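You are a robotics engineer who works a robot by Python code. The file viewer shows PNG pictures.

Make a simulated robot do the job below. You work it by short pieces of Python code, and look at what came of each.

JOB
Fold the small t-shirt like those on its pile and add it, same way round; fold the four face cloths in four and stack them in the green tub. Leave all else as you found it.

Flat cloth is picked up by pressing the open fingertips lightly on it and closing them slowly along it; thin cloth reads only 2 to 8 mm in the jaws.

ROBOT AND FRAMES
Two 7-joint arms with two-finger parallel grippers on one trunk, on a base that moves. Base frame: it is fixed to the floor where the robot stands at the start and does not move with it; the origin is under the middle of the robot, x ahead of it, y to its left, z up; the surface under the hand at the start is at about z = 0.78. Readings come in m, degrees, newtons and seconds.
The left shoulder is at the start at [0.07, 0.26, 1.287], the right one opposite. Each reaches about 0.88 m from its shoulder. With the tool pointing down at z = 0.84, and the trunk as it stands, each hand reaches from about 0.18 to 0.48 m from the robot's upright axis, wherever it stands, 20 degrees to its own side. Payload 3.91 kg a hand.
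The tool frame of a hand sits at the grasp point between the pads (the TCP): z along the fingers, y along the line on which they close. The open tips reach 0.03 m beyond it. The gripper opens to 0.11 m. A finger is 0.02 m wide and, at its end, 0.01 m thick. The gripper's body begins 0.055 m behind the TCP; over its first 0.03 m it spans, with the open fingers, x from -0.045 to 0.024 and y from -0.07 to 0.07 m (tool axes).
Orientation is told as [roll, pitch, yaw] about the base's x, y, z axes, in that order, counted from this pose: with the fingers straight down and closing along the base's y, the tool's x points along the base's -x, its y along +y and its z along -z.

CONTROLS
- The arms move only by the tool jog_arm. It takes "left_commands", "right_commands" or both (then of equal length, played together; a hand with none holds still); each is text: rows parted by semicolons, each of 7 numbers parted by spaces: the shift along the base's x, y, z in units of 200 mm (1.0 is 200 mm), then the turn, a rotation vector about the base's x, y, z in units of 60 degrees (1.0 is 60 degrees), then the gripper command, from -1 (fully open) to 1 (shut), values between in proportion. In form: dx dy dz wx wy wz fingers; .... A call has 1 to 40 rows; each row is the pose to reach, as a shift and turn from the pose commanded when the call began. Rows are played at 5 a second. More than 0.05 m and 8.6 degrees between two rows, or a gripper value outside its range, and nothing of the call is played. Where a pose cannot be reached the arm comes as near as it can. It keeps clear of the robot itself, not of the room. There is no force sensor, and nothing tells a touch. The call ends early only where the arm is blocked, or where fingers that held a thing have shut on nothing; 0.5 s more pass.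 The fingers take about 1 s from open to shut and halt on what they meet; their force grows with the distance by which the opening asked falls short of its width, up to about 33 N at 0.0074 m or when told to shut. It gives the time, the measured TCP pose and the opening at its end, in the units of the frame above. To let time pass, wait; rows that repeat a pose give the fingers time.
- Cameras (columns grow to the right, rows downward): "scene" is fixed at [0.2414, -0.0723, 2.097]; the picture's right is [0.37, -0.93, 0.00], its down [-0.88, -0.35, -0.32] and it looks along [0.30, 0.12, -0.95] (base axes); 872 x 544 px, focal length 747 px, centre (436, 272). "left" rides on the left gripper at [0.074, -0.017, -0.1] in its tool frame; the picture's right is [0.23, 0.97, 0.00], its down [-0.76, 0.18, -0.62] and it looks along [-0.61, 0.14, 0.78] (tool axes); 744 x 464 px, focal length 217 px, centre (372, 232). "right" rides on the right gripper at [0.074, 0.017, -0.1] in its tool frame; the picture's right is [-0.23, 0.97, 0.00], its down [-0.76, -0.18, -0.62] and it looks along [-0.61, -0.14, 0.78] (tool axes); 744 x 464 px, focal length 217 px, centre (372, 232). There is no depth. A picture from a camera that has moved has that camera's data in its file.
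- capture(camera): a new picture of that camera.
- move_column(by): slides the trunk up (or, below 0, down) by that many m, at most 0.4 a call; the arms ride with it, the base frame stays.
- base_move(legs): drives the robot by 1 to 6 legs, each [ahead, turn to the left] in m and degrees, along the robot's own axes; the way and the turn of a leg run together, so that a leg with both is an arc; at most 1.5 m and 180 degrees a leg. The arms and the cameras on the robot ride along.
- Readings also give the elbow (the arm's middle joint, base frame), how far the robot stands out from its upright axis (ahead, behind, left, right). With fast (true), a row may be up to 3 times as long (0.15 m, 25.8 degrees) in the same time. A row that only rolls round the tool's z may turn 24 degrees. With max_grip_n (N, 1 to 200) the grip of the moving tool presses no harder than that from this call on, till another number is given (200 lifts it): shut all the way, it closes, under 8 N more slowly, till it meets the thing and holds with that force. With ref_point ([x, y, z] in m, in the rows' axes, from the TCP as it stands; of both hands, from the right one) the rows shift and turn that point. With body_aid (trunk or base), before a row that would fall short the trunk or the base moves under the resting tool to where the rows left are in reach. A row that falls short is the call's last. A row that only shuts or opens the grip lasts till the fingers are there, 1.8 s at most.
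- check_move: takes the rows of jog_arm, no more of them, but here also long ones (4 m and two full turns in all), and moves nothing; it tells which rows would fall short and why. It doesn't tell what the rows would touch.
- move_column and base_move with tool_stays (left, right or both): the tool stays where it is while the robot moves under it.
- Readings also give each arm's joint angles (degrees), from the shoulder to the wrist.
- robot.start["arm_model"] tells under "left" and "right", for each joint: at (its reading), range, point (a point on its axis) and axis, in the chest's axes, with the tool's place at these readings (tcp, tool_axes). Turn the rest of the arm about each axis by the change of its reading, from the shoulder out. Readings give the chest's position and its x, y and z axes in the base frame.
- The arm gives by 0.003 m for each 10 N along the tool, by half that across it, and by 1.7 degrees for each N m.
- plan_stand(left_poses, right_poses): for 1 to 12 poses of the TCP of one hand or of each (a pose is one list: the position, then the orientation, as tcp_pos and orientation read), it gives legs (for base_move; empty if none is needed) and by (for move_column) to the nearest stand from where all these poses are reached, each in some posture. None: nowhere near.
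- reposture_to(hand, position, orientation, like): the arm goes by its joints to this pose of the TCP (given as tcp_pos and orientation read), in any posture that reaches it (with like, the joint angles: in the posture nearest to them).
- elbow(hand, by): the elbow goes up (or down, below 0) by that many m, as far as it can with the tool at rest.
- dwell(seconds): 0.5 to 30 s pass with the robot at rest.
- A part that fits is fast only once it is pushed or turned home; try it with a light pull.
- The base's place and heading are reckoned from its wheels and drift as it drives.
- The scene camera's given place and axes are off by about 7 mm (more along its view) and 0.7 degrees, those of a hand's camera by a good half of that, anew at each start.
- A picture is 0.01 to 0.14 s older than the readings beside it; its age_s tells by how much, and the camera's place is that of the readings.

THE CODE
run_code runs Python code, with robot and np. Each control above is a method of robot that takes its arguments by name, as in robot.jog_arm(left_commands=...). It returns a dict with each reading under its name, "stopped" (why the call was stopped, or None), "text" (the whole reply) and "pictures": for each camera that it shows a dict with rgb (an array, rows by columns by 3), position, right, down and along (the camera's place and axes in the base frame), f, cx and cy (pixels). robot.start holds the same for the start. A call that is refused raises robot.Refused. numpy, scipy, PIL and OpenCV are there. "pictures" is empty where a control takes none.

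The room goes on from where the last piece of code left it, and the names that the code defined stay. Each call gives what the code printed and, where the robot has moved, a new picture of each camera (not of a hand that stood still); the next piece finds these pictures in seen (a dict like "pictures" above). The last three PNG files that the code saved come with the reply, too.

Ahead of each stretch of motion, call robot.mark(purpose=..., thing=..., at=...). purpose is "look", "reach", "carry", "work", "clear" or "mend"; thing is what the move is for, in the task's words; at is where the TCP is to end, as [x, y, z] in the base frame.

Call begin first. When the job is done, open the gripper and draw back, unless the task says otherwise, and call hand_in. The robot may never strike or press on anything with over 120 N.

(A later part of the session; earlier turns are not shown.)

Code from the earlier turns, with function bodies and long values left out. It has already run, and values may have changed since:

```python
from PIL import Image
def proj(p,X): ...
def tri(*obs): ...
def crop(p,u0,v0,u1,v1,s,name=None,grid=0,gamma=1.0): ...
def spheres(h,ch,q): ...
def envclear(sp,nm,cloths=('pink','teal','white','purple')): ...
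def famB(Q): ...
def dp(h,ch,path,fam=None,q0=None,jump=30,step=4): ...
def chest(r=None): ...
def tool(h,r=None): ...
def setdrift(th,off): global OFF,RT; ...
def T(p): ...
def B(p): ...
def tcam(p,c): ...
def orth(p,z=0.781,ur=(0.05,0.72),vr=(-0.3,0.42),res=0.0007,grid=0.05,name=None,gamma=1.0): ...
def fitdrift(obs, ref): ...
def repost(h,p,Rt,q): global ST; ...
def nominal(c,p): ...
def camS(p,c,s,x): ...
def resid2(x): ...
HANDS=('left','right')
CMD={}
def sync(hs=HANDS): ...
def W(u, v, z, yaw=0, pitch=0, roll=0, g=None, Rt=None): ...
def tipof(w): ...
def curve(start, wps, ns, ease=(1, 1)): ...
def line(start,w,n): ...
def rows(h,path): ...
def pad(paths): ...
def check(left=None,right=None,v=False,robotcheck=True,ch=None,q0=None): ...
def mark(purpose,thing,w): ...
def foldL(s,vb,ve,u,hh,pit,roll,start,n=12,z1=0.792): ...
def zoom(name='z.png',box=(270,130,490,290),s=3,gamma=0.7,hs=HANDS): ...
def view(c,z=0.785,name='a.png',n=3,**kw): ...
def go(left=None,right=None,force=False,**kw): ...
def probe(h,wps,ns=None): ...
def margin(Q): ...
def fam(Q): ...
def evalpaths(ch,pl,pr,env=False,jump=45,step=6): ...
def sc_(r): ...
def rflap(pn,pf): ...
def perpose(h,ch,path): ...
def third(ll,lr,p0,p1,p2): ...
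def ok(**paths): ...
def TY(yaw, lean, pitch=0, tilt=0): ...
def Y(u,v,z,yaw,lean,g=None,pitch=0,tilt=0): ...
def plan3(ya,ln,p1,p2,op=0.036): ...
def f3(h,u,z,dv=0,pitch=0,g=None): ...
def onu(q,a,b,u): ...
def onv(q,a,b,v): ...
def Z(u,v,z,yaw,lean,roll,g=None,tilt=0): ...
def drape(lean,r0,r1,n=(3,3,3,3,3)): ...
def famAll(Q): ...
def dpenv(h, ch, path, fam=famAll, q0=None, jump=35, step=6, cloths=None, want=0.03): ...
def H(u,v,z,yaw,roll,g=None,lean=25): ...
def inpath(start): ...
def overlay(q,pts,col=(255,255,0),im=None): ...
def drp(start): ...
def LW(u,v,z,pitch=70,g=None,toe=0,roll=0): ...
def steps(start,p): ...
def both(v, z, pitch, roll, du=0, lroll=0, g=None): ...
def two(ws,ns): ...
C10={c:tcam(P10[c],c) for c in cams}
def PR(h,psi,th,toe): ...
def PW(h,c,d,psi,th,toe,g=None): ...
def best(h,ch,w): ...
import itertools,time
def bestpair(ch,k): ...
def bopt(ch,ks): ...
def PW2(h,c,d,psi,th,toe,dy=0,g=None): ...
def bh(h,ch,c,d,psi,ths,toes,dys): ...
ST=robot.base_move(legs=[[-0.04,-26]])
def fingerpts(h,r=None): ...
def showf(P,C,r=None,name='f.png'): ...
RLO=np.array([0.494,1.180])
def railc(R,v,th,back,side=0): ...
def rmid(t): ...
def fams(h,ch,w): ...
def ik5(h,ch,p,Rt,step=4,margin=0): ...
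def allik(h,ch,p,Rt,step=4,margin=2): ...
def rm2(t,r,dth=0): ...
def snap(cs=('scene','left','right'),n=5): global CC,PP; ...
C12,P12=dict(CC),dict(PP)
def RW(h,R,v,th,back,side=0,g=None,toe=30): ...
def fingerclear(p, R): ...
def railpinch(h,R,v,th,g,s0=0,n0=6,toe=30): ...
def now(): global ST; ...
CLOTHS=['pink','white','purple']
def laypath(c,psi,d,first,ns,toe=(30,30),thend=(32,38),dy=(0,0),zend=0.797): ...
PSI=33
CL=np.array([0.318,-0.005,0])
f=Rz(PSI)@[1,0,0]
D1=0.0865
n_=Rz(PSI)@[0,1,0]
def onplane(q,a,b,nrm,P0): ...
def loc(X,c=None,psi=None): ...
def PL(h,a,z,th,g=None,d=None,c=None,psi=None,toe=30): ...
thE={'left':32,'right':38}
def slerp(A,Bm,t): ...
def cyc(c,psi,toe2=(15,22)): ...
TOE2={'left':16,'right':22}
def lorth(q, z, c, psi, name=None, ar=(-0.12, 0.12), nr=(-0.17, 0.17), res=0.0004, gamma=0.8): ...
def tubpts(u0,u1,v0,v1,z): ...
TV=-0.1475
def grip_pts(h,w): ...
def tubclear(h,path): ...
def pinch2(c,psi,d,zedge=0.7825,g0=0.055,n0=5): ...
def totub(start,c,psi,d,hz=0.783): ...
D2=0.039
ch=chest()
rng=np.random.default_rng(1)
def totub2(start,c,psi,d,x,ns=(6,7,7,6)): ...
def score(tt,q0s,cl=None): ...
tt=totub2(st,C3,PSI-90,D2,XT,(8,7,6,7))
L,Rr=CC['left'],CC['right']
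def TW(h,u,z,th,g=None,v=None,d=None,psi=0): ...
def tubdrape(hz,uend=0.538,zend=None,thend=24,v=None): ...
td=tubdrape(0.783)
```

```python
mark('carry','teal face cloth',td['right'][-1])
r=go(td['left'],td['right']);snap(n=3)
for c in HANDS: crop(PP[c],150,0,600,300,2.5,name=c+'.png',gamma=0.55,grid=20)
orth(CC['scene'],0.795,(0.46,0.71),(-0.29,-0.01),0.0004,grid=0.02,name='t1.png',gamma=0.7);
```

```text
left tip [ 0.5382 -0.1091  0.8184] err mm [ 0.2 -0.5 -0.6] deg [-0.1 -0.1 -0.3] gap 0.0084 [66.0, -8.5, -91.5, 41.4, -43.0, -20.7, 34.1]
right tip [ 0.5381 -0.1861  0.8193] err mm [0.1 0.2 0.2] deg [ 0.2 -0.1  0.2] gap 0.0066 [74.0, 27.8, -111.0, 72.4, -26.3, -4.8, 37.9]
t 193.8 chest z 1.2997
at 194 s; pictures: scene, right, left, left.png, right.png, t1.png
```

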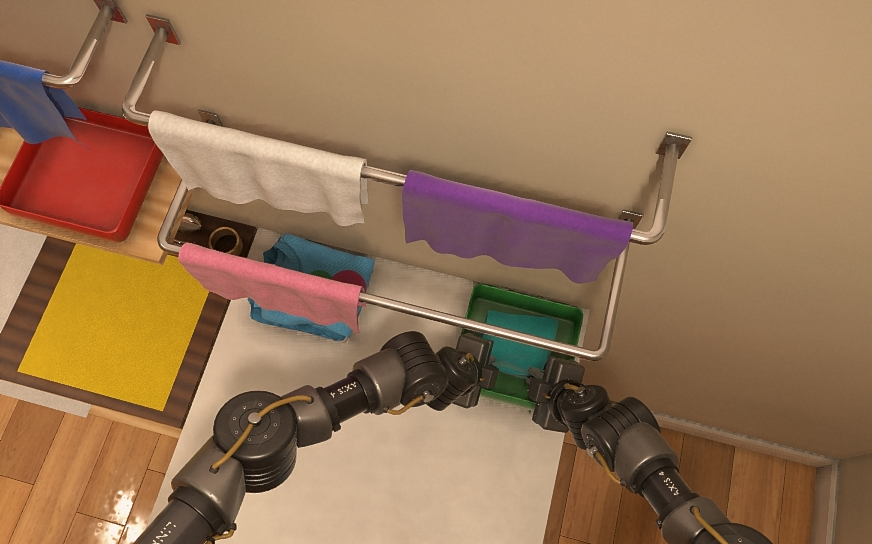

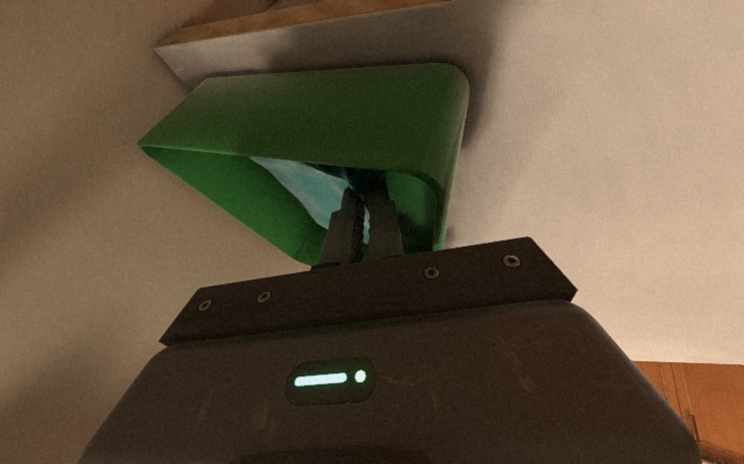

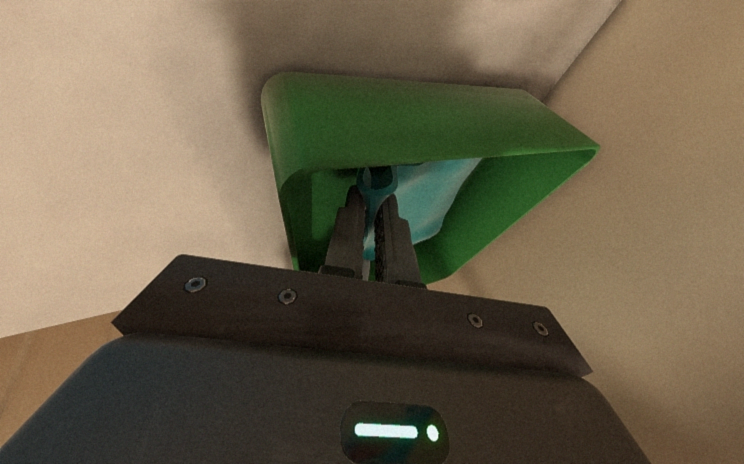

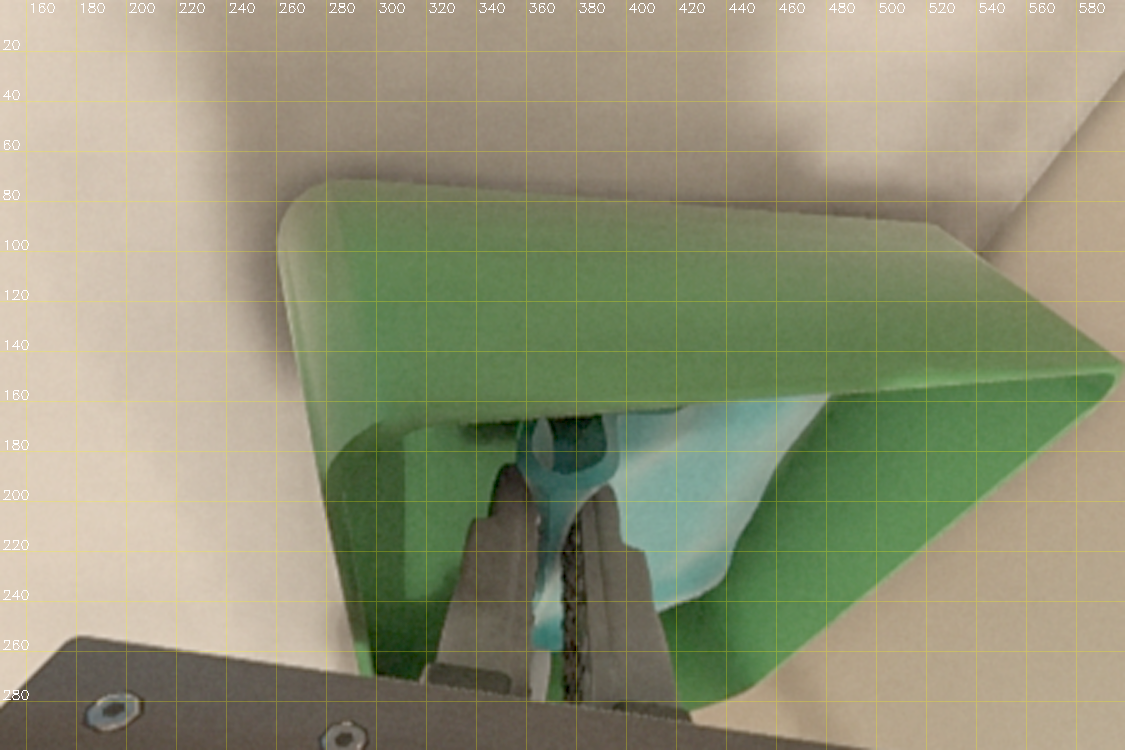

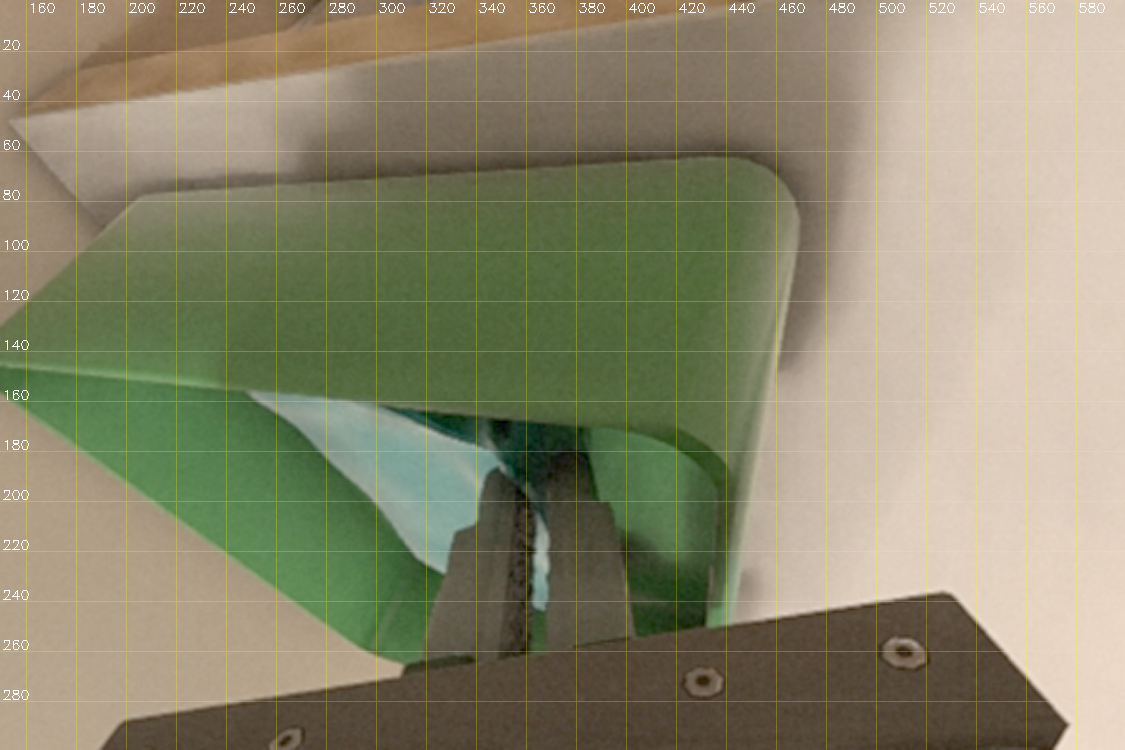

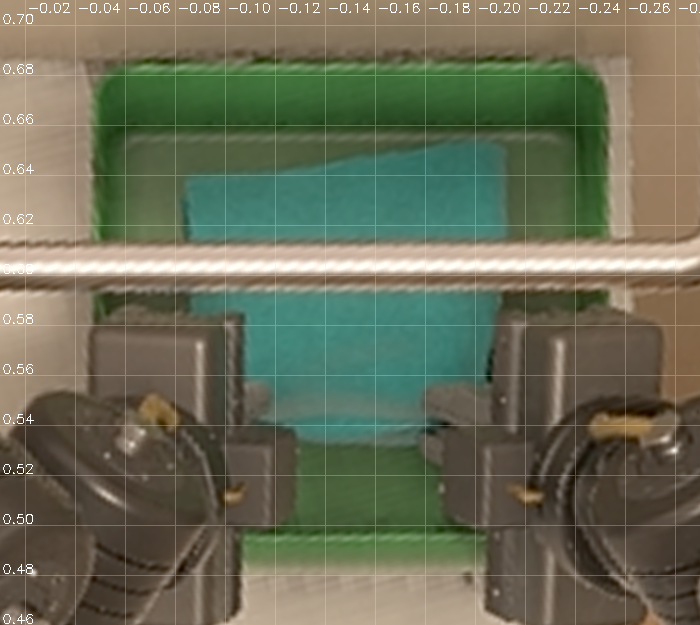

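```python
print('pink left front',onv(C10['left'],524,141,0.322),onu(C10['left'],524,141,0.485),onu(C10['left'],693,204,0.49), 'right', onu(C12['left'],440,28,0.487))
def tubrelease(h,g=0.032):
    p,Rt,_=CMD[h];y=Rt[:,1]*(1 if Rt[0,1]>0 else -1)
    a=(p+y*(g-0.009)/2,Rt,g);b=(a[0]-Rt[:,2]*0.03+[0.003,0,0.004],Rt,g)
    return [(p+y*(g-0.009)/2*t,Rt,0.009+(g-0.009)*t) for t in (0.15,0.6,1)]+curve(a,[b],[3],(1,0))
def XW(h,x,g=None): return W(*x[:3],g=g,Rt=PR(h,x[3],x[4],x[5]))
def pscore(h,path,qs,cl=None,want=0.02,skip=0):
    qs=np.array(qs);Q,m=dp(h,ch,[w[:2] for w in path],lambda Q:np.abs(Q-qs).max(1)<28,qs,step=4,jump=45)
    if Q is None: return 1e9+m,None,None
    j=np.abs(np.diff(Q,axis=0)).max();E=[envclear(*spheres(h,ch,q),CLOTHS if cl is None else cl) for q in Q[skip::2]];e=np.array([a[0] for a in E]);mm=margin(Q)
    return max(0,j-12)**2*0.3+(np.maximum(0,18-mm)**2).mean()+max(0,14-m)**2+((np.maximum(0,want-e)*800)**2).mean()*3,(round(j),round(m),min(E)),Q
def optpath(h,start,mids,end,ns,qs,sg=(0.012,0.02,0.015,6,6,5),T=12,ease=(0,1),gs=None,**kw):
    m0=np.array(mids,float);sg=np.array(sg);gs=[None]*len(m0) if gs is None else gs
    mk=lambda m:curve(start,[XW(h,x,g) for x,g in zip(m,gs)]+[end],ns,ease)
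    bm=m0;bs,bi,bQ=pscore(h,mk(m0),qs,**kw);print(h,'first',round(bs),bi);t0=time.time()
    while time.time()-t0<T and bs>1:
        m=bm+sg*rng.normal(size=m0.shape)*(rng.random(m0.shape)<0.4)*(1 if bs<1e8 else 2);s,i,Q=pscore(h,mk(m),qs,**kw);s+=(((m-m0)/sg)**2).sum()*0.5
        if s<bs: bs,bi,bm,bQ=s,i,m,Q
    print(h,'best',round(bs),bi,bm.round(3).tolist(),None if bQ is None else bQ[-1].round(0));return mk(bm),bm
rl={h:tubrelease(h) for h in HANDS};print([tubclear(h,rl[h]) for h in HANDS])
for toe in (25,32,40):
    print(toe,[fams(h,ch,RW(h,RLO,v,70,b,toe=toe))[0][:2] for h,v in (('left',0.285),('right',0.113)) for b in (0.04,0)])
```

```text
pink left front [0.5196 0.322  1.0596] [0.485  0.3255 1.0514] [0.49   0.3185 1.1964] right [0.487  0.0764 1.1888]
[array([0.009, 0.009, 0.009, 0.01 , 0.012, 0.014]), array([0.009, 0.009, 0.009, 0.01 , 0.012, 0.013])]
25 [(14, [32, 50, 1, 129, -68, -27, 13]), (22, [34, 49, -6, 121, -60, -27, 4]), (22, [57, 0, -64, 111, 0, -84, -28]), (26, [77, 3, -74, 103, -46, -71, 33])]
32 [(19, [29, 51, 3, 125, -64, -16, 7]), (27, [33, 52, -6, 117, -56, -16, 0]), (29, [84, 6, -80, 111, -49, -66, 46]), (31, [81, 9, -83, 105, -31, -61, 28])]
40 [(25, [28, 54, 1, 119, -58, -4, 1]), (32, [34, 56, -12, 111, -50, -3, -3]), (31, [65, 9, -63, 112, -35, -60, 10]), (36, [82, 13, -88, 105, -18, -50, 21])]
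at 194 s; pictures: none, as the robot has not moved
```

```python
prk={'left':RW('left',RLO,0.286,70,0.04,g=0.052,toe=33),'right':RW('right',RLO,0.113,72,0.04,g=0.06,toe=32)}
pp={}
pp['left'],_=optpath('left',rl['left'][-1],[(0.515,-0.07,0.915,0,42,20),(0.435,0.13,1.0,0,62,30),(0.435,0.26,1.11,0,66,33)],prk['left'],[5,9,7,7],ST['left_joint angles'],want=0.015)
pp['right'],_=optpath('right',rl['right'][-1],[(0.515,-0.17,0.915,0,42,24),(0.435,-0.04,1.0,0,62,30),(0.43,0.085,1.11,0,68,32)],prk['right'],[5,9,7,7],ST['right_joint angles'],want=0.015)
Q=check(rl['left']+pp['left'],rl['right']+pp['right']);print([tubclear(h,pp[h]).min() for h in HANDS])
```

```text
left first 7 (8, 17, (0.01, 'pink', 'j5'))
left best 4 (11, 17, (0.012, 'pink', 'finger')) [[0.511, -0.078, 0.902, 3.026, 42.049, 17.08], [0.435, 0.13, 0.991, 5.36, 64.717, 34.55], [0.432, 0.236, 1.108, -2.911, 63.117, 33.0]] [ 64.  78. -63. 125. -20. -12.  11.]
right first 1 (6, 23, (0.013, 'pink', 'finger'))
right best 1 (6, 23, (0.013, 'pink', 'finger')) [[0.515, -0.17, 0.915, 0.0, 42.0, 24.0], [0.435, -0.04, 1.0, 0.0, 62.0, 30.0], [0.43, 0.085, 1.11, 0.0, 68.0, 32.0]] [ 51.   0. -56. 113.  -9. -75. -30.]
left 34 rows, step 0.032 3.9 margin 13 env (0.001, 'pink', 'j5', 5) end [ 63.  78. -63. 125. -20. -12.  11.]
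right 34 rows, step 0.027 3.9 margin 23 env (0.012, 'pink', 'finger', 33) end [ 50.  -0. -56. 113.  -8. -75. -32.]
arms (0.062, 'finger', 'finger', 0)
every row is in reach
[np.float64(0.017), np.float64(0.018)]
at 194 s; pictures: scene
```

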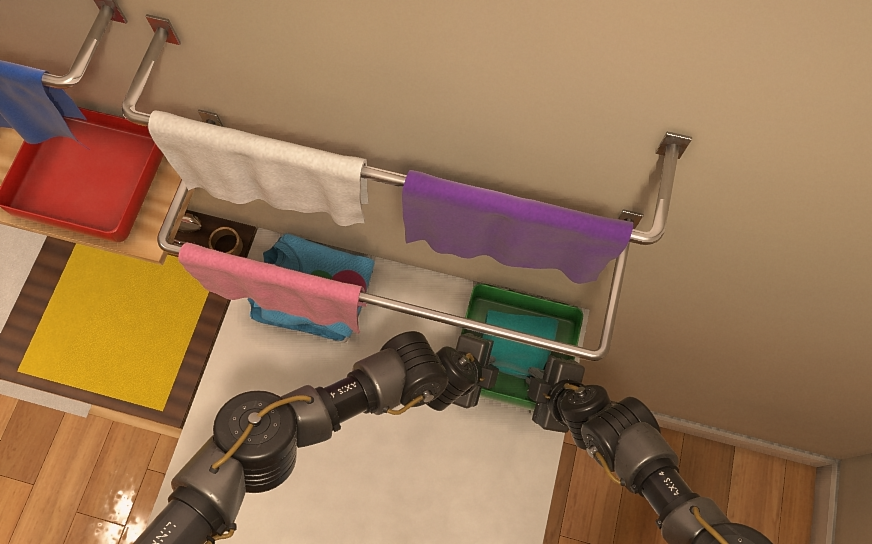

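```python
mark('clear','teal face cloth',pp['right'][4])
r=go(rl['left']+pp['left'][:5],rl['right']+pp['right'][:5]);snap(n=3)
for c in HANDS: crop(PP[c],150,0,600,300,2.5,name=c+'.png',gamma=0.55)
orth(CC['scene'],0.80,(0.46,0.71),(-0.29,-0.01),0.0004,grid=0.02,name='t1.png',gamma=0.7);
```

```text
left tip [ 0.5105 -0.0769  0.9017] err mm [-0.6  0.7  0.2] deg [ 0.1  0.1 -0. ] gap 0.0324 [69.1, 6.4, -95.0, 82.4, -38.9, -50.6, 46.5]
right tip [ 0.5152 -0.1699  0.9158] err mm [0.1 0.1 0.7] deg [ 0.1 -0.2 -0. ] gap 0.0324 [77.3, 38.3, -110.1, 99.2, -14.8, -28.4, 31.1]
t 196.6 chest z 1.3008
at 197 s; pictures: scene, right, left, left.png, right.png, t1.png
```

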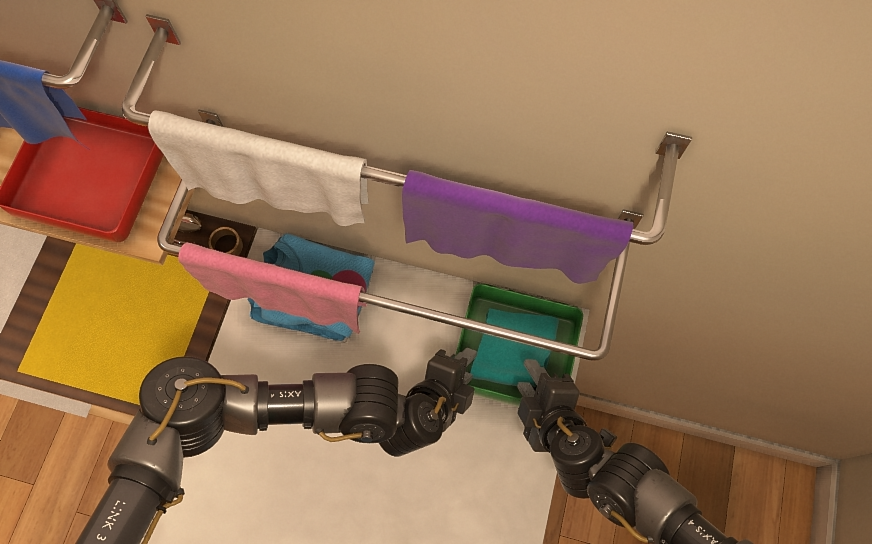

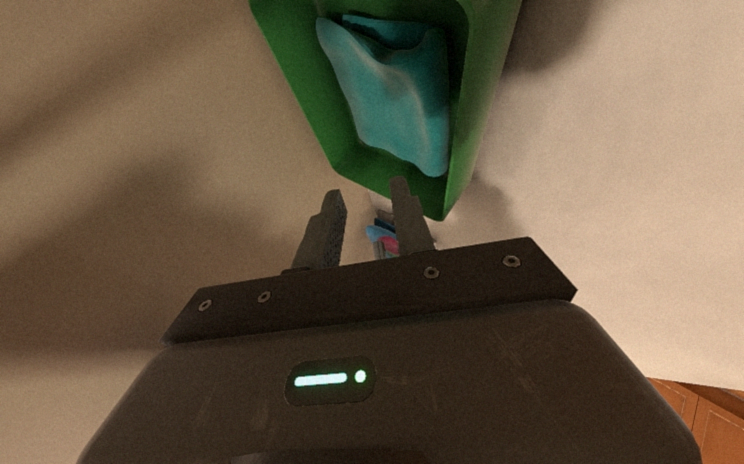

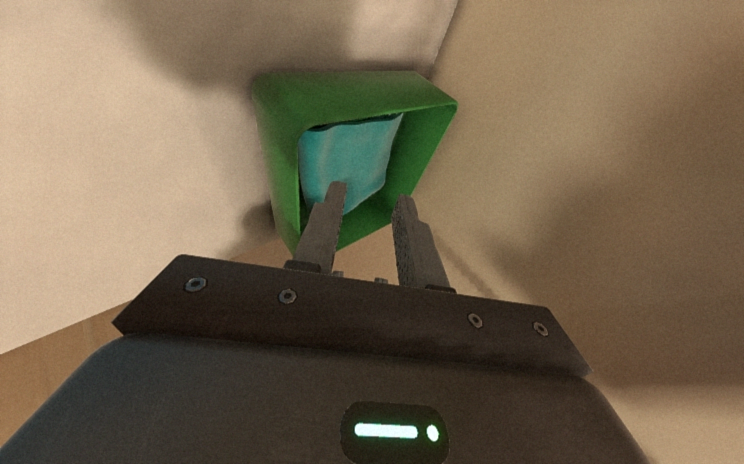

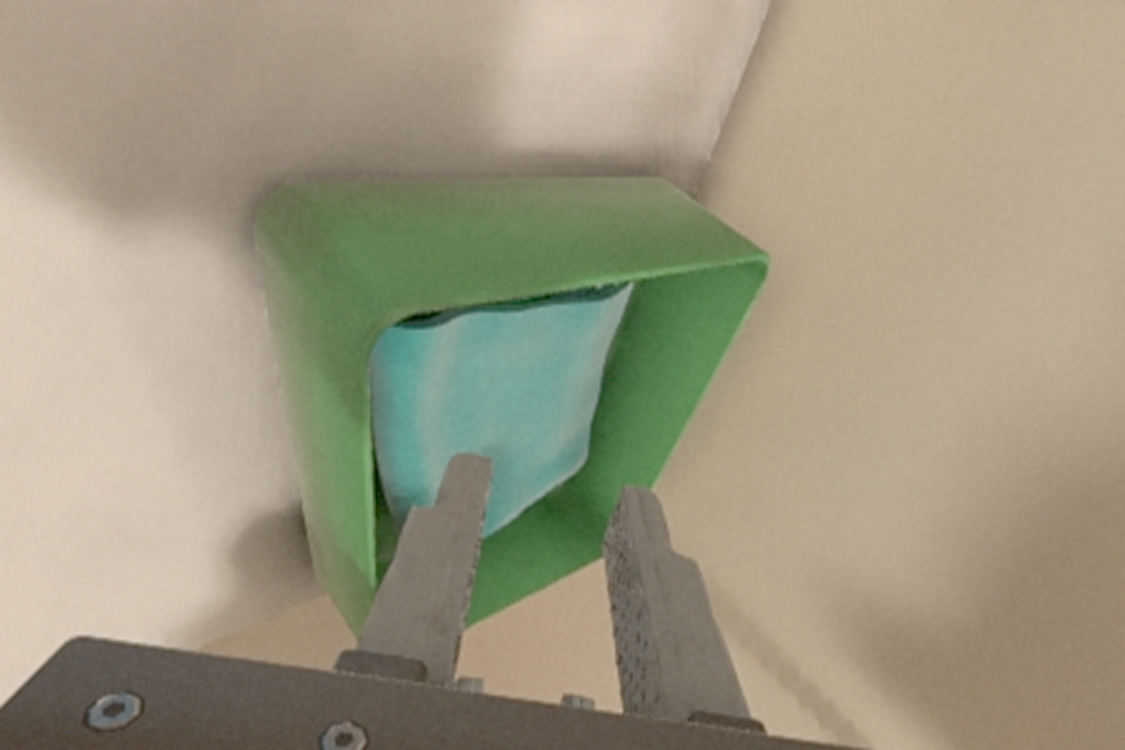

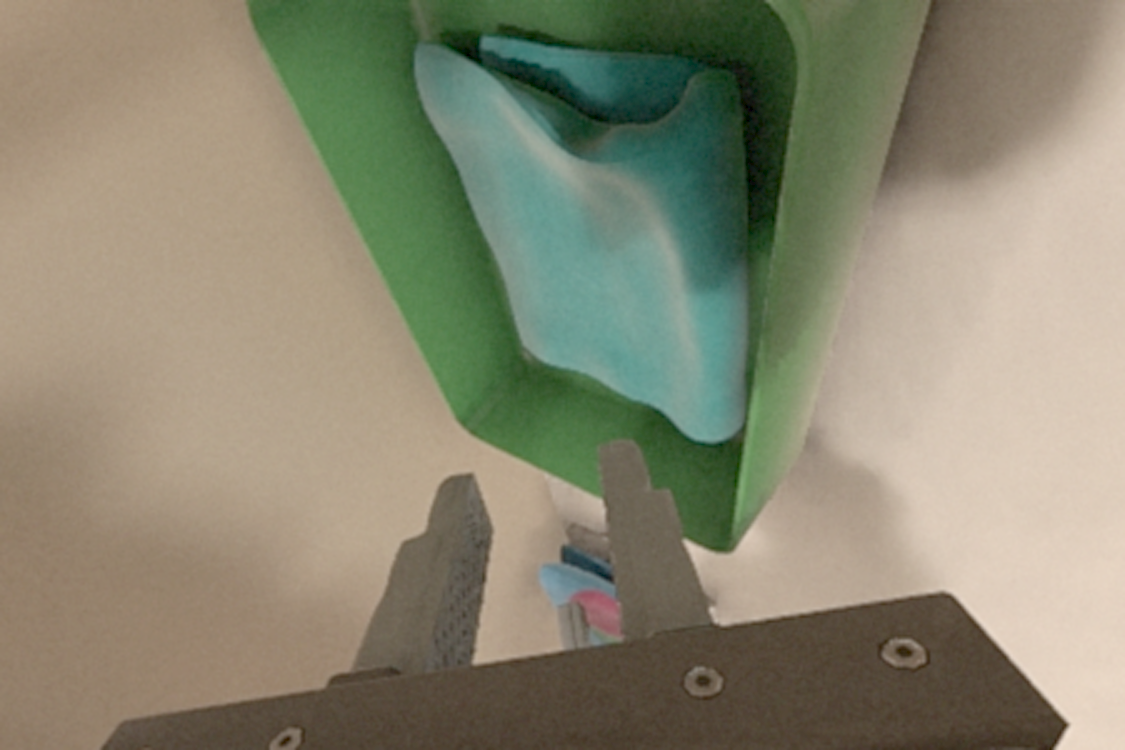

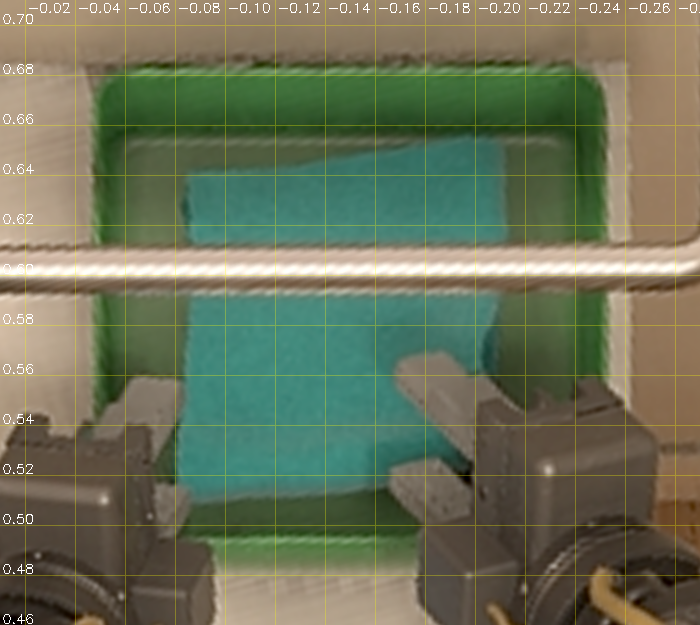

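```python
L,Rr=CC['left'],CC['right']
for v in (-0.19,-0.2,-0.208): print(v,[onv(Rr,*px,v).round(3) for px in ((388,66),(392,51),(319,18),(343,15),(440,28),(425,24))])
print('ridge left',tri((Rr,437,177),(CC['scene'],*proj(CC['scene'],(0.513,-0.08,0.80)))))
print('far right',tri((Rr,320,20),(L,386,184)),'far left',tri((Rr,361,141),(L,403,113)))
```

```text
-0.19 [array([ 0.566, -0.19 ,  0.813]), array([ 0.576, -0.19 ,  0.793]), array([ 0.709, -0.19 ,  0.75 ]), array([ 0.679, -0.19 ,  0.741]), array([ 0.553, -0.19 ,  0.752]), array([ 0.571, -0.19 ,  0.747])]
-0.2 [array([ 0.553, -0.2  ,  0.829]), array([ 0.562, -0.2  ,  0.811]), array([ 0.682, -0.2  ,  0.773]), array([ 0.654, -0.2  ,  0.764]), array([ 0.542, -0.2  ,  0.774]), array([ 0.557, -0.2  ,  0.77 ])]
-0.208 [array([ 0.543, -0.208,  0.842]), array([ 0.551, -0.208,  0.826]), array([ 0.659, -0.208,  0.791]), array([ 0.635, -0.208,  0.783]), array([ 0.532, -0.208,  0.792]), array([ 0.547, -0.208,  0.789])]
ridge left (array([ 0.5124, -0.0806,  0.8127]), [0.0021, 0.0021])
far right (array([ 0.6607, -0.2066,  0.7961]), [0.0049, 0.0049]) far left (array([ 0.6356, -0.083 ,  0.8048]), [0.0004, 0.0004])
at 197 s; pictures: none, as the robot has not moved
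```

```python
pp={'left':curve(CMD['left'],[XW('left',(0.437,0.11,0.99,5,64,33)),XW('left',(0.432,0.24,1.108,-2,64,33)),prk['left']],[10,7,7]),
    'right':curve(CMD['right'],[XW('right',(0.437,-0.05,0.995,0,62,30)),XW('right',(0.43,0.08,1.11,0,68,32)),prk['right']],[10,7,7])}
Q=check(pp['left'],pp['right'])
mark('reach','pink face cloth',prk['right'])
r=go(pp['left'],pp['right']);snap(n=4)
def railview(R):
    rl_=[(R[0],v,R[1]) for v in np.arange(-0.25,0.36,0.01)];ims=[]
    for c in HANDS:
        im=overlay(CC[c],rl_);im=overlay(CC[c],fingerpts(c),(255,0,0),im);ims.append(crop(im,280,60,460,240,4.2,gamma=0.8,grid=20))
    Image.fromarray(np.hstack(ims)).save('rail.png')
railview(RLO)
orth(CC['scene'],0.80,(0.46,0.71),(-0.29,-0.01),0.0004,grid=0.02,name='t1.png',gamma=0.7);
```

```text
left 24 rows, step 0.03 3.8 margin 17 env (0.011, 'pink', 'finger', 23) end [ 76.  79. -78. 125. -16. -12.  11.]
right 24 rows, step 0.029 2.9 margin 23 env (0.012, 'pink', 'finger', 23) end [ 50.   0. -56. 113.  -8. -74. -32.]
arms (0.079, 'finger', 'finger', 0)
every row is in reach
left tip [0.4569 0.2867 1.1936] err mm [ 0.5  0.7 -0.1] deg [ 0.3 -0.2 -0. ] gap 0.0525 [105.8, 78.1, -114.3, 124.9, -7.5, -11.6, 11.9]
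right tip [0.456  0.1133 1.1922] err mm [ 0.1  0.3 -0.1] deg [-0.2 -0.   0.1] gap 0.0595 [66.1, 5.7, -66.3, 112.2, -33.3, -72.2, 9.8]
t 202.1 chest z 1.3004
at 202 s; pictures: scene, right, left, rail.png, t1.png
```

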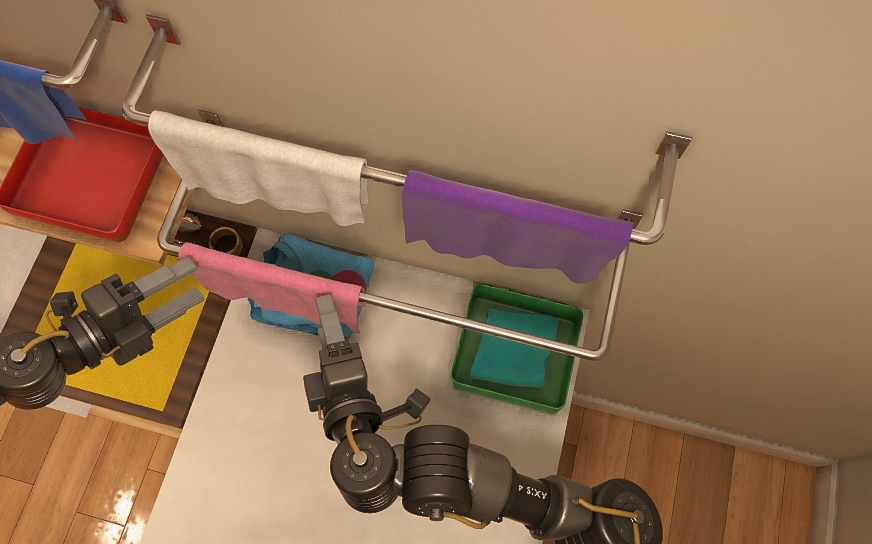

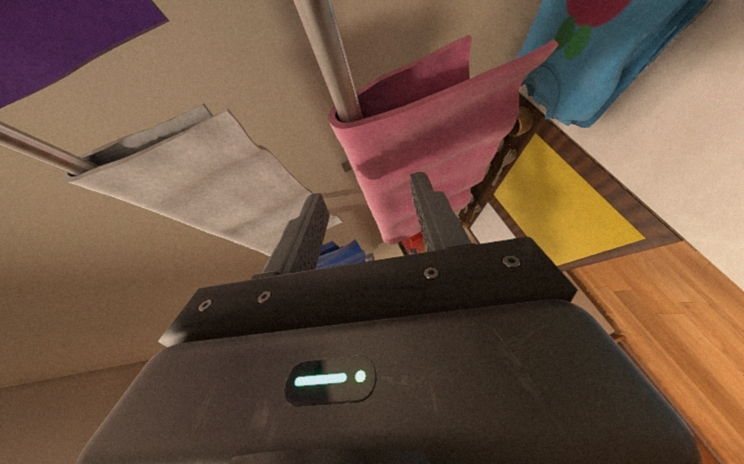

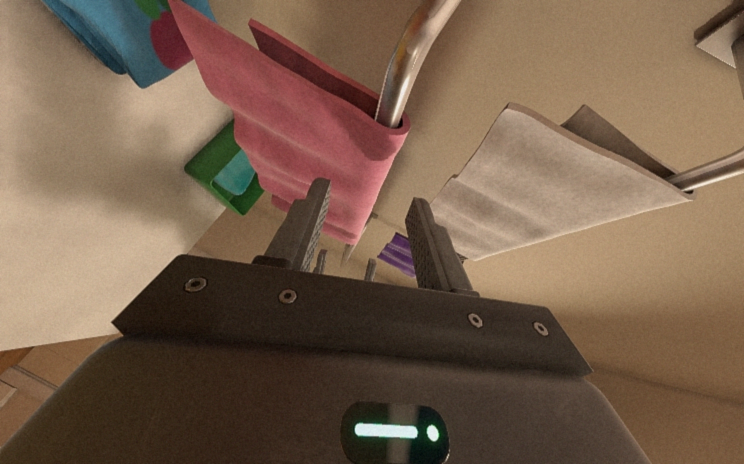

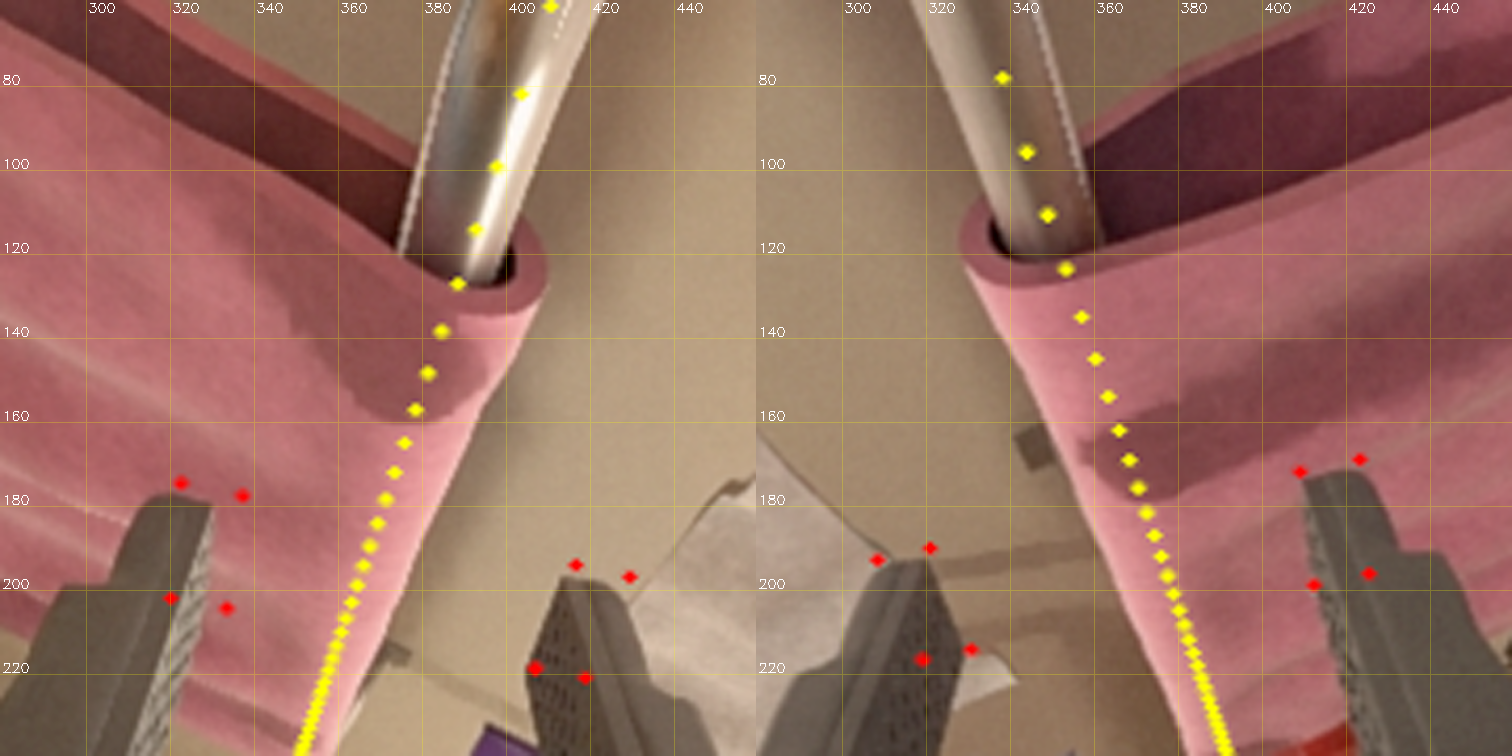

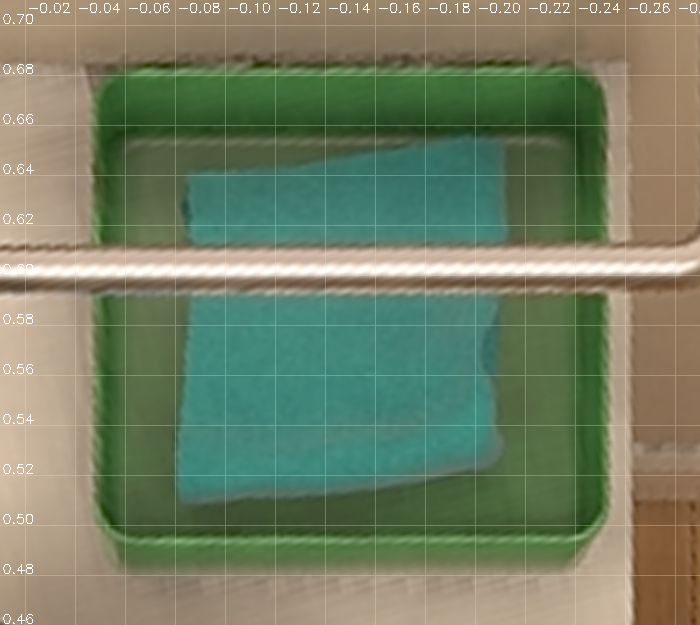

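```python
C13,P13=dict(CC),dict(PP);L,Rr=C13['left'],C13['right']
print('white L front',tri((L,509,103),(C13['scene'],188,189)),'R front',tri((Rr,227,110),(C13['scene'],363,222)),tri((Rr,227,110),(C12['left'],645,27)))
print('white L back',onv(L,583,105,0.322),'R back',tri((Rr,204,104),(C13['scene'],367,203)))
print('upper rail',tri((L,681,181),(C13['scene'],150,118)),tri((Rr,86,168),(C13['scene'],364,171)))
print('pink R front',tri((Rr,557,42),(C10['right'],486,199)),'back',tri((Rr,471,36),(C10['right'],513,206)))
pL=railpinch('left',RLO,0.286,70,0.052,toe=33);pR=railpinch('right',RLO,0.113,72,0.06,0.001,toe=32)
print(fingerclear(pL[:6],RLO),fingerclear(pR[:6],RLO))
mark('reach','pink face cloth',pR[8])
r=go(pL,pR,max_grip_n=9);print(r['stopped'])
zoom(box=(250,100,500,290),s=3)
```

```text
white L front (array([0.5563, 0.3178, 1.2426]), [0.0016, 0.0016]) R front (array([0.5627, 0.0865, 1.2581]), [0.0014, 0.0014]) (array([0.5595, 0.0863, 1.2573]), [0.0001, 0.0001])
white L back [0.5921 0.322  1.2957] R back (array([0.5815, 0.0857, 1.2746]), [0.0015, 0.0015])
upper rail (array([0.5728, 0.3206, 1.3822]), [0.0002, 0.0002]) (array([0.573 , 0.0799, 1.3753]), [0.0041, 0.0041])
pink R front (array([0.4769, 0.0868, 1.0479]), [0.0027, 0.0027]) back (array([0.5097, 0.0824, 1.0853]), [0.0032, 0.0032])
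[0.0407 0.0348 0.0289 0.0261 0.026  0.026 ] [0.0434 0.0378 0.0321 0.0293 0.0291 0.029 ]
left tip [0.4758 0.2866 1.186 ] err mm [ 0.6  0.7 -0.7] deg [ 0.   0.1 -0. ] gap 0.0114 [102.9, 75.7, -112.7, 121.3, -6.2, -10.5, 11.7]
right tip [0.4759 0.1138 1.1865] err mm [ 0.7  0.7 -0.6] deg [0.1 0.2 0.2] gap 0.0104 [69.3, 7.4, -71.0, 108.8, -27.1, -67.9, 9.3]
t 209.9 chest z 1.2999
None
at 210 s; pictures: scene, right, left, z.png
```

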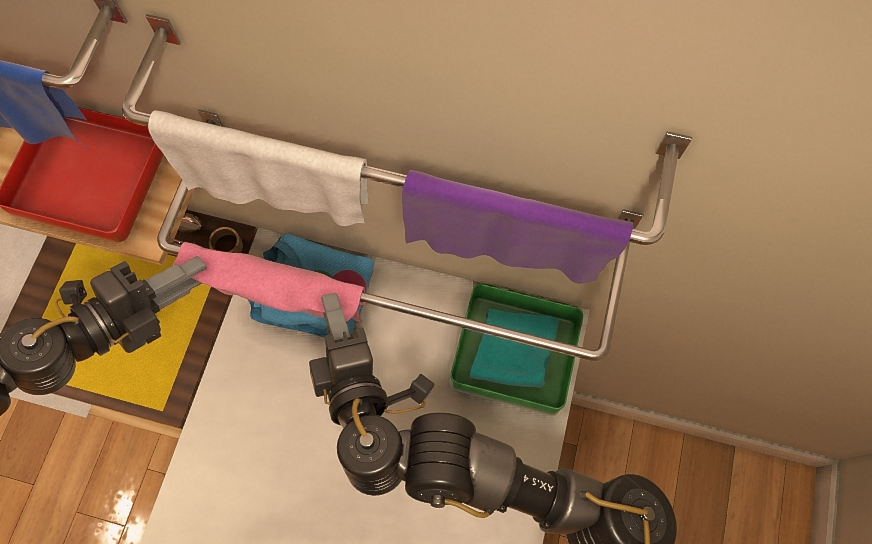

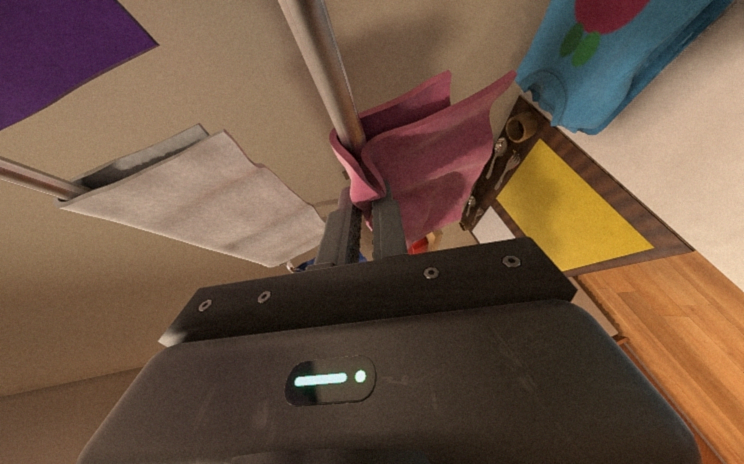

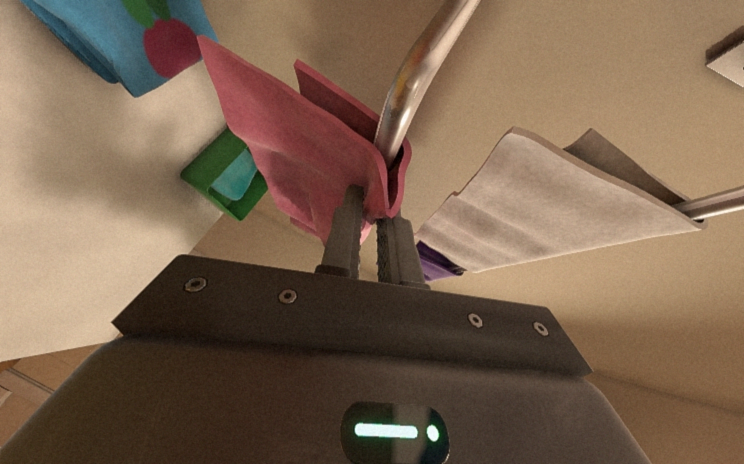

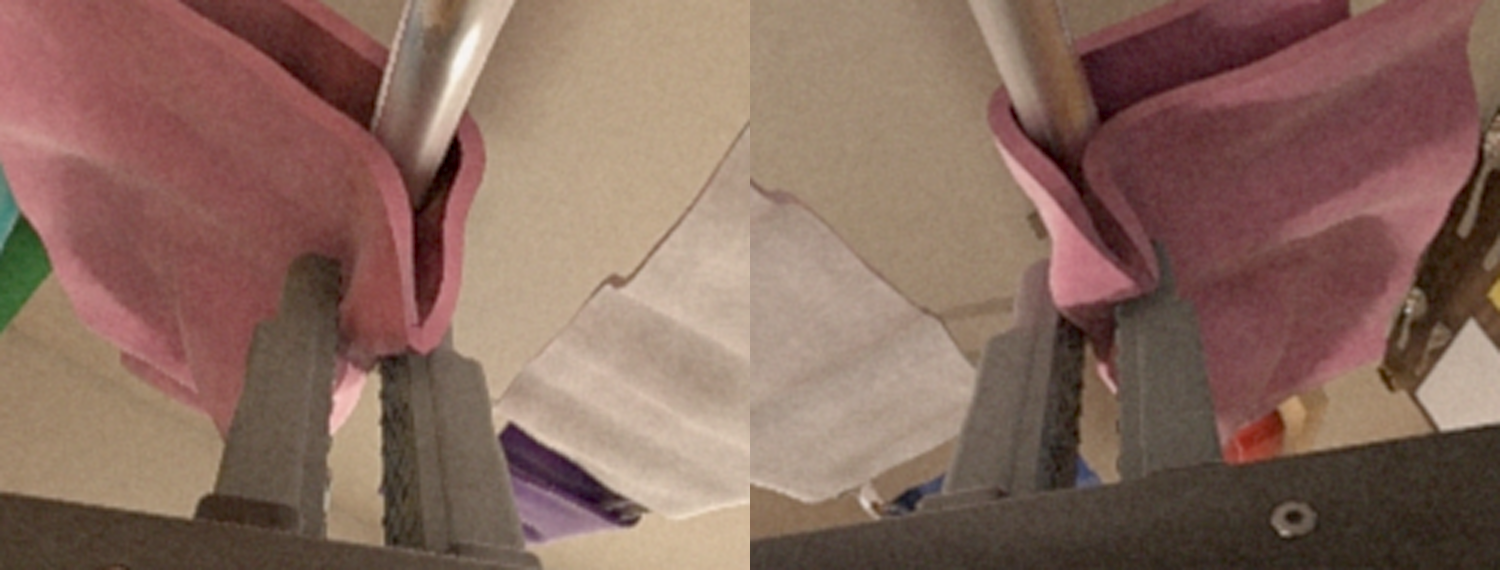

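```python
CLOTHS=['white','purple']
def drape1(start):
    return {h:curve(start[h],[PL(h,0.068,0.880,45),PL(h,0.008,0.826,40),PL(h,-0.046,0.797,thE[h])],[4,5,6]) for h in HANDS}
p={h:curve(CMD[h],[PW(h,(0.448,0.1995,1.155),D1,0,64,32),PW(h,(0.434,0.185,1.06),D1,3,56,32),PW(h,(0.412,0.105,0.975),D1,19,50,30),PL(h,0.088,0.915,48)],[5,6,7,7]) for h in HANDS}
pd=drape1({h:p[h][-1] for h in HANDS})
Q=check(p['left']+pd['left'],p['right']+pd['right'])
ok(left=p['left']+pd['left'],right=p['right']+pd['right'])
mark('carry','pink face cloth',p['right'][-1])
r=go(p['left'],p['right'],max_grip_n=25)
assert all(0.003<r[h+'_finger_gap']<0.009 for h in HANDS)
Ph={c:r['pictures'][c] for c in r['pictures']} if r['pictures'] else None
mark('work','pink face cloth',pd['right'][-1])
r=go(pd['left'],pd['right']);snap(n=2)
lorth(CC['scene'],0.786,CL,PSI,'d.png')
Image.fromarray(np.hstack([crop(PP[c],200,50,560,280,2,gamma=0.8) for c in HANDS])).save('h.png')
```

```text
left no path at row 21
right 40 rows, step 0.018 2.7 margin 25 env (0.008, 'railLo', 'finger', 0) end [  66.   37. -121.  100.   -2.   -6.    2.]
every row is in reach
left tip [0.3445 0.1162 0.9146] err mm [-0.1  0.8 -0.3] deg [ 0.2  0.3 -0.2] gap 0.0053 [3.7, 8.9, -54.0, 128.7, 82.1, -58.0, -106.1]
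right tip [ 0.4385 -0.0298  0.915 ] err mm [-0.4 -0.3 -0.2] deg [0.4 0.  0.1] gap 0.0051 [48.1, 29.1, -63.7, 93.0, -41.3, -9.9, -12.3]
t 216.5 chest z 1.3
left tip [0.2323 0.0429 0.7966] err mm [-0.1  0.4 -0.4] deg [-0.1 -0.1  0.1] gap 0.0052 [-11.2, 9.2, -58.7, 118.1, 61.2, -52.0, -73.7]
right tip [ 0.3261 -0.1023  0.797 ] err mm [-0.3  0.3  0. ] deg [-0.  -0.1  0.3] gap 0.0051 [35.4, 38.7, -69.0, 98.6, -36.5, -10.8, -16.5]
t 220.0 chest z 1.3003
at 220 s; pictures: scene, right, left, d.png, h.png
```

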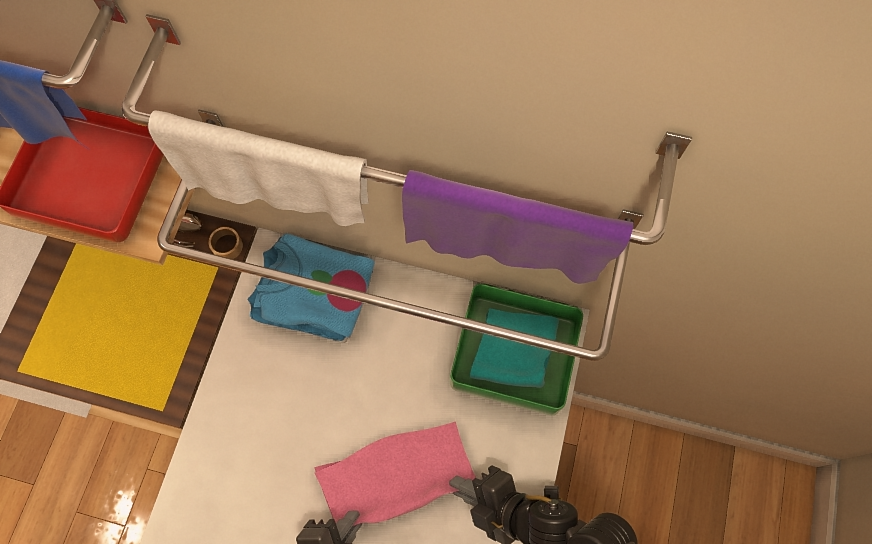

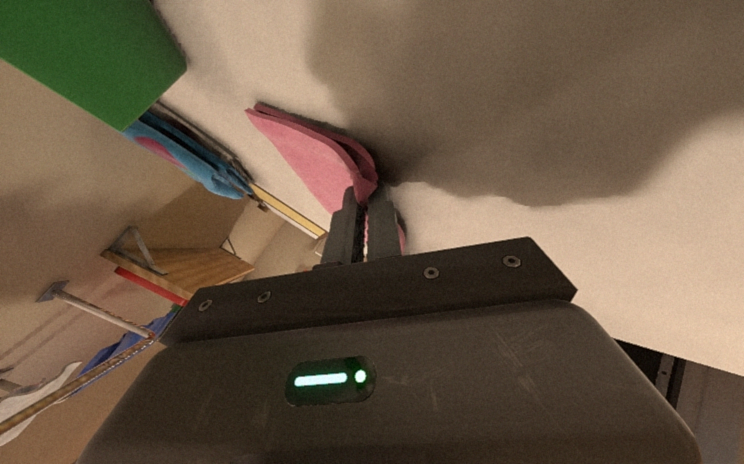

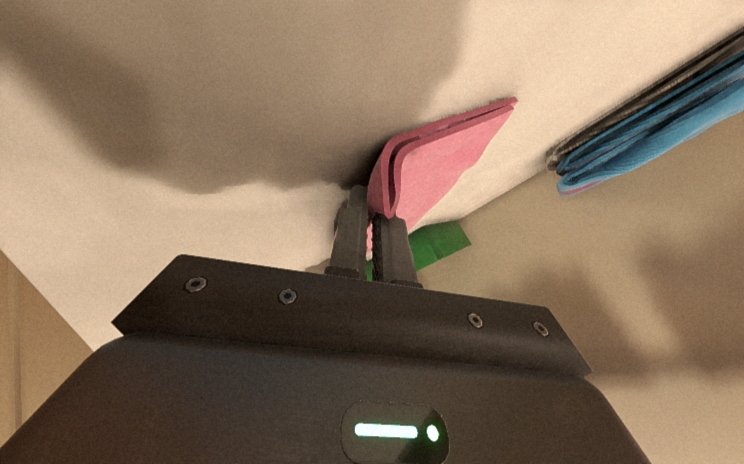

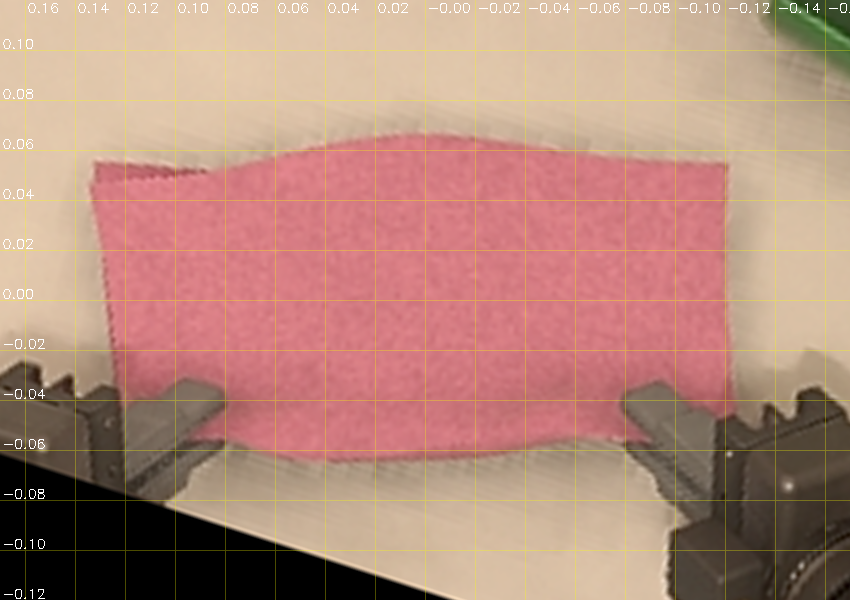

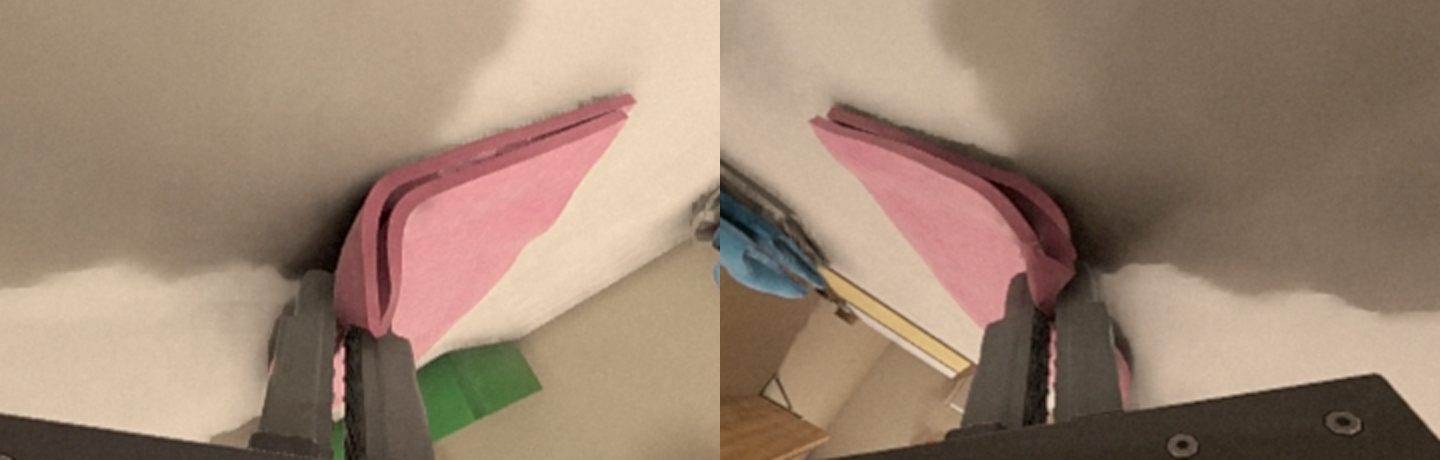

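```python
def topre2(C2):
    pre2={h:PW(h,C2+[0,0,0.828],D2,PSI-90,0,TOE2[h],0.055) for h in HANDS};out={}
    for h in HANDS:
        rel=curve(CMD[h],[PL(h,-0.048,0.802,thE[h],0.024),PL(h,-0.072,0.814,thE[h]-4,0.03)],[3,4],(1,0))
        a,b=rel[-1],pre2[h];m=(tipof(a)+tipof(b))/2;m[2]=0.845
        out[h]=rel+curve(a,[W(*m,Rt=slerp(a[1],b[1],0.5)),b],[8,9],(0,1))
    return out
C2=CL+n_*0.003-f*0.002
t2=topre2(C2);Q=check(t2['left'],t2['right'])
if Q['left'] is not None: print(Q['left'].round(0))
lorth(CC['scene'],0.82,(0.59,0.24),0,'ts.png',ar=(-0.12,0.12),nr=(-0.14,0.14),res=0.0003);
```

```text
left no path at row 20
right 24 rows, step 0.009 7.2 margin 17 env (0.035, 'table', 'body', 0) end [  71.    6. -110.  110.  -66.  -46.  155.]
left hand would fall short: row 19, 20, 21, 22, 23, 24 (row 19: the arm would meet the robot's body; short by 0.007 m and 4.0 degrees; another posture of the arm reaches the last pose; with body_aid the robot looks for a place from which the rows are in reach)
at 220 s; pictures: scene, ts.png
```

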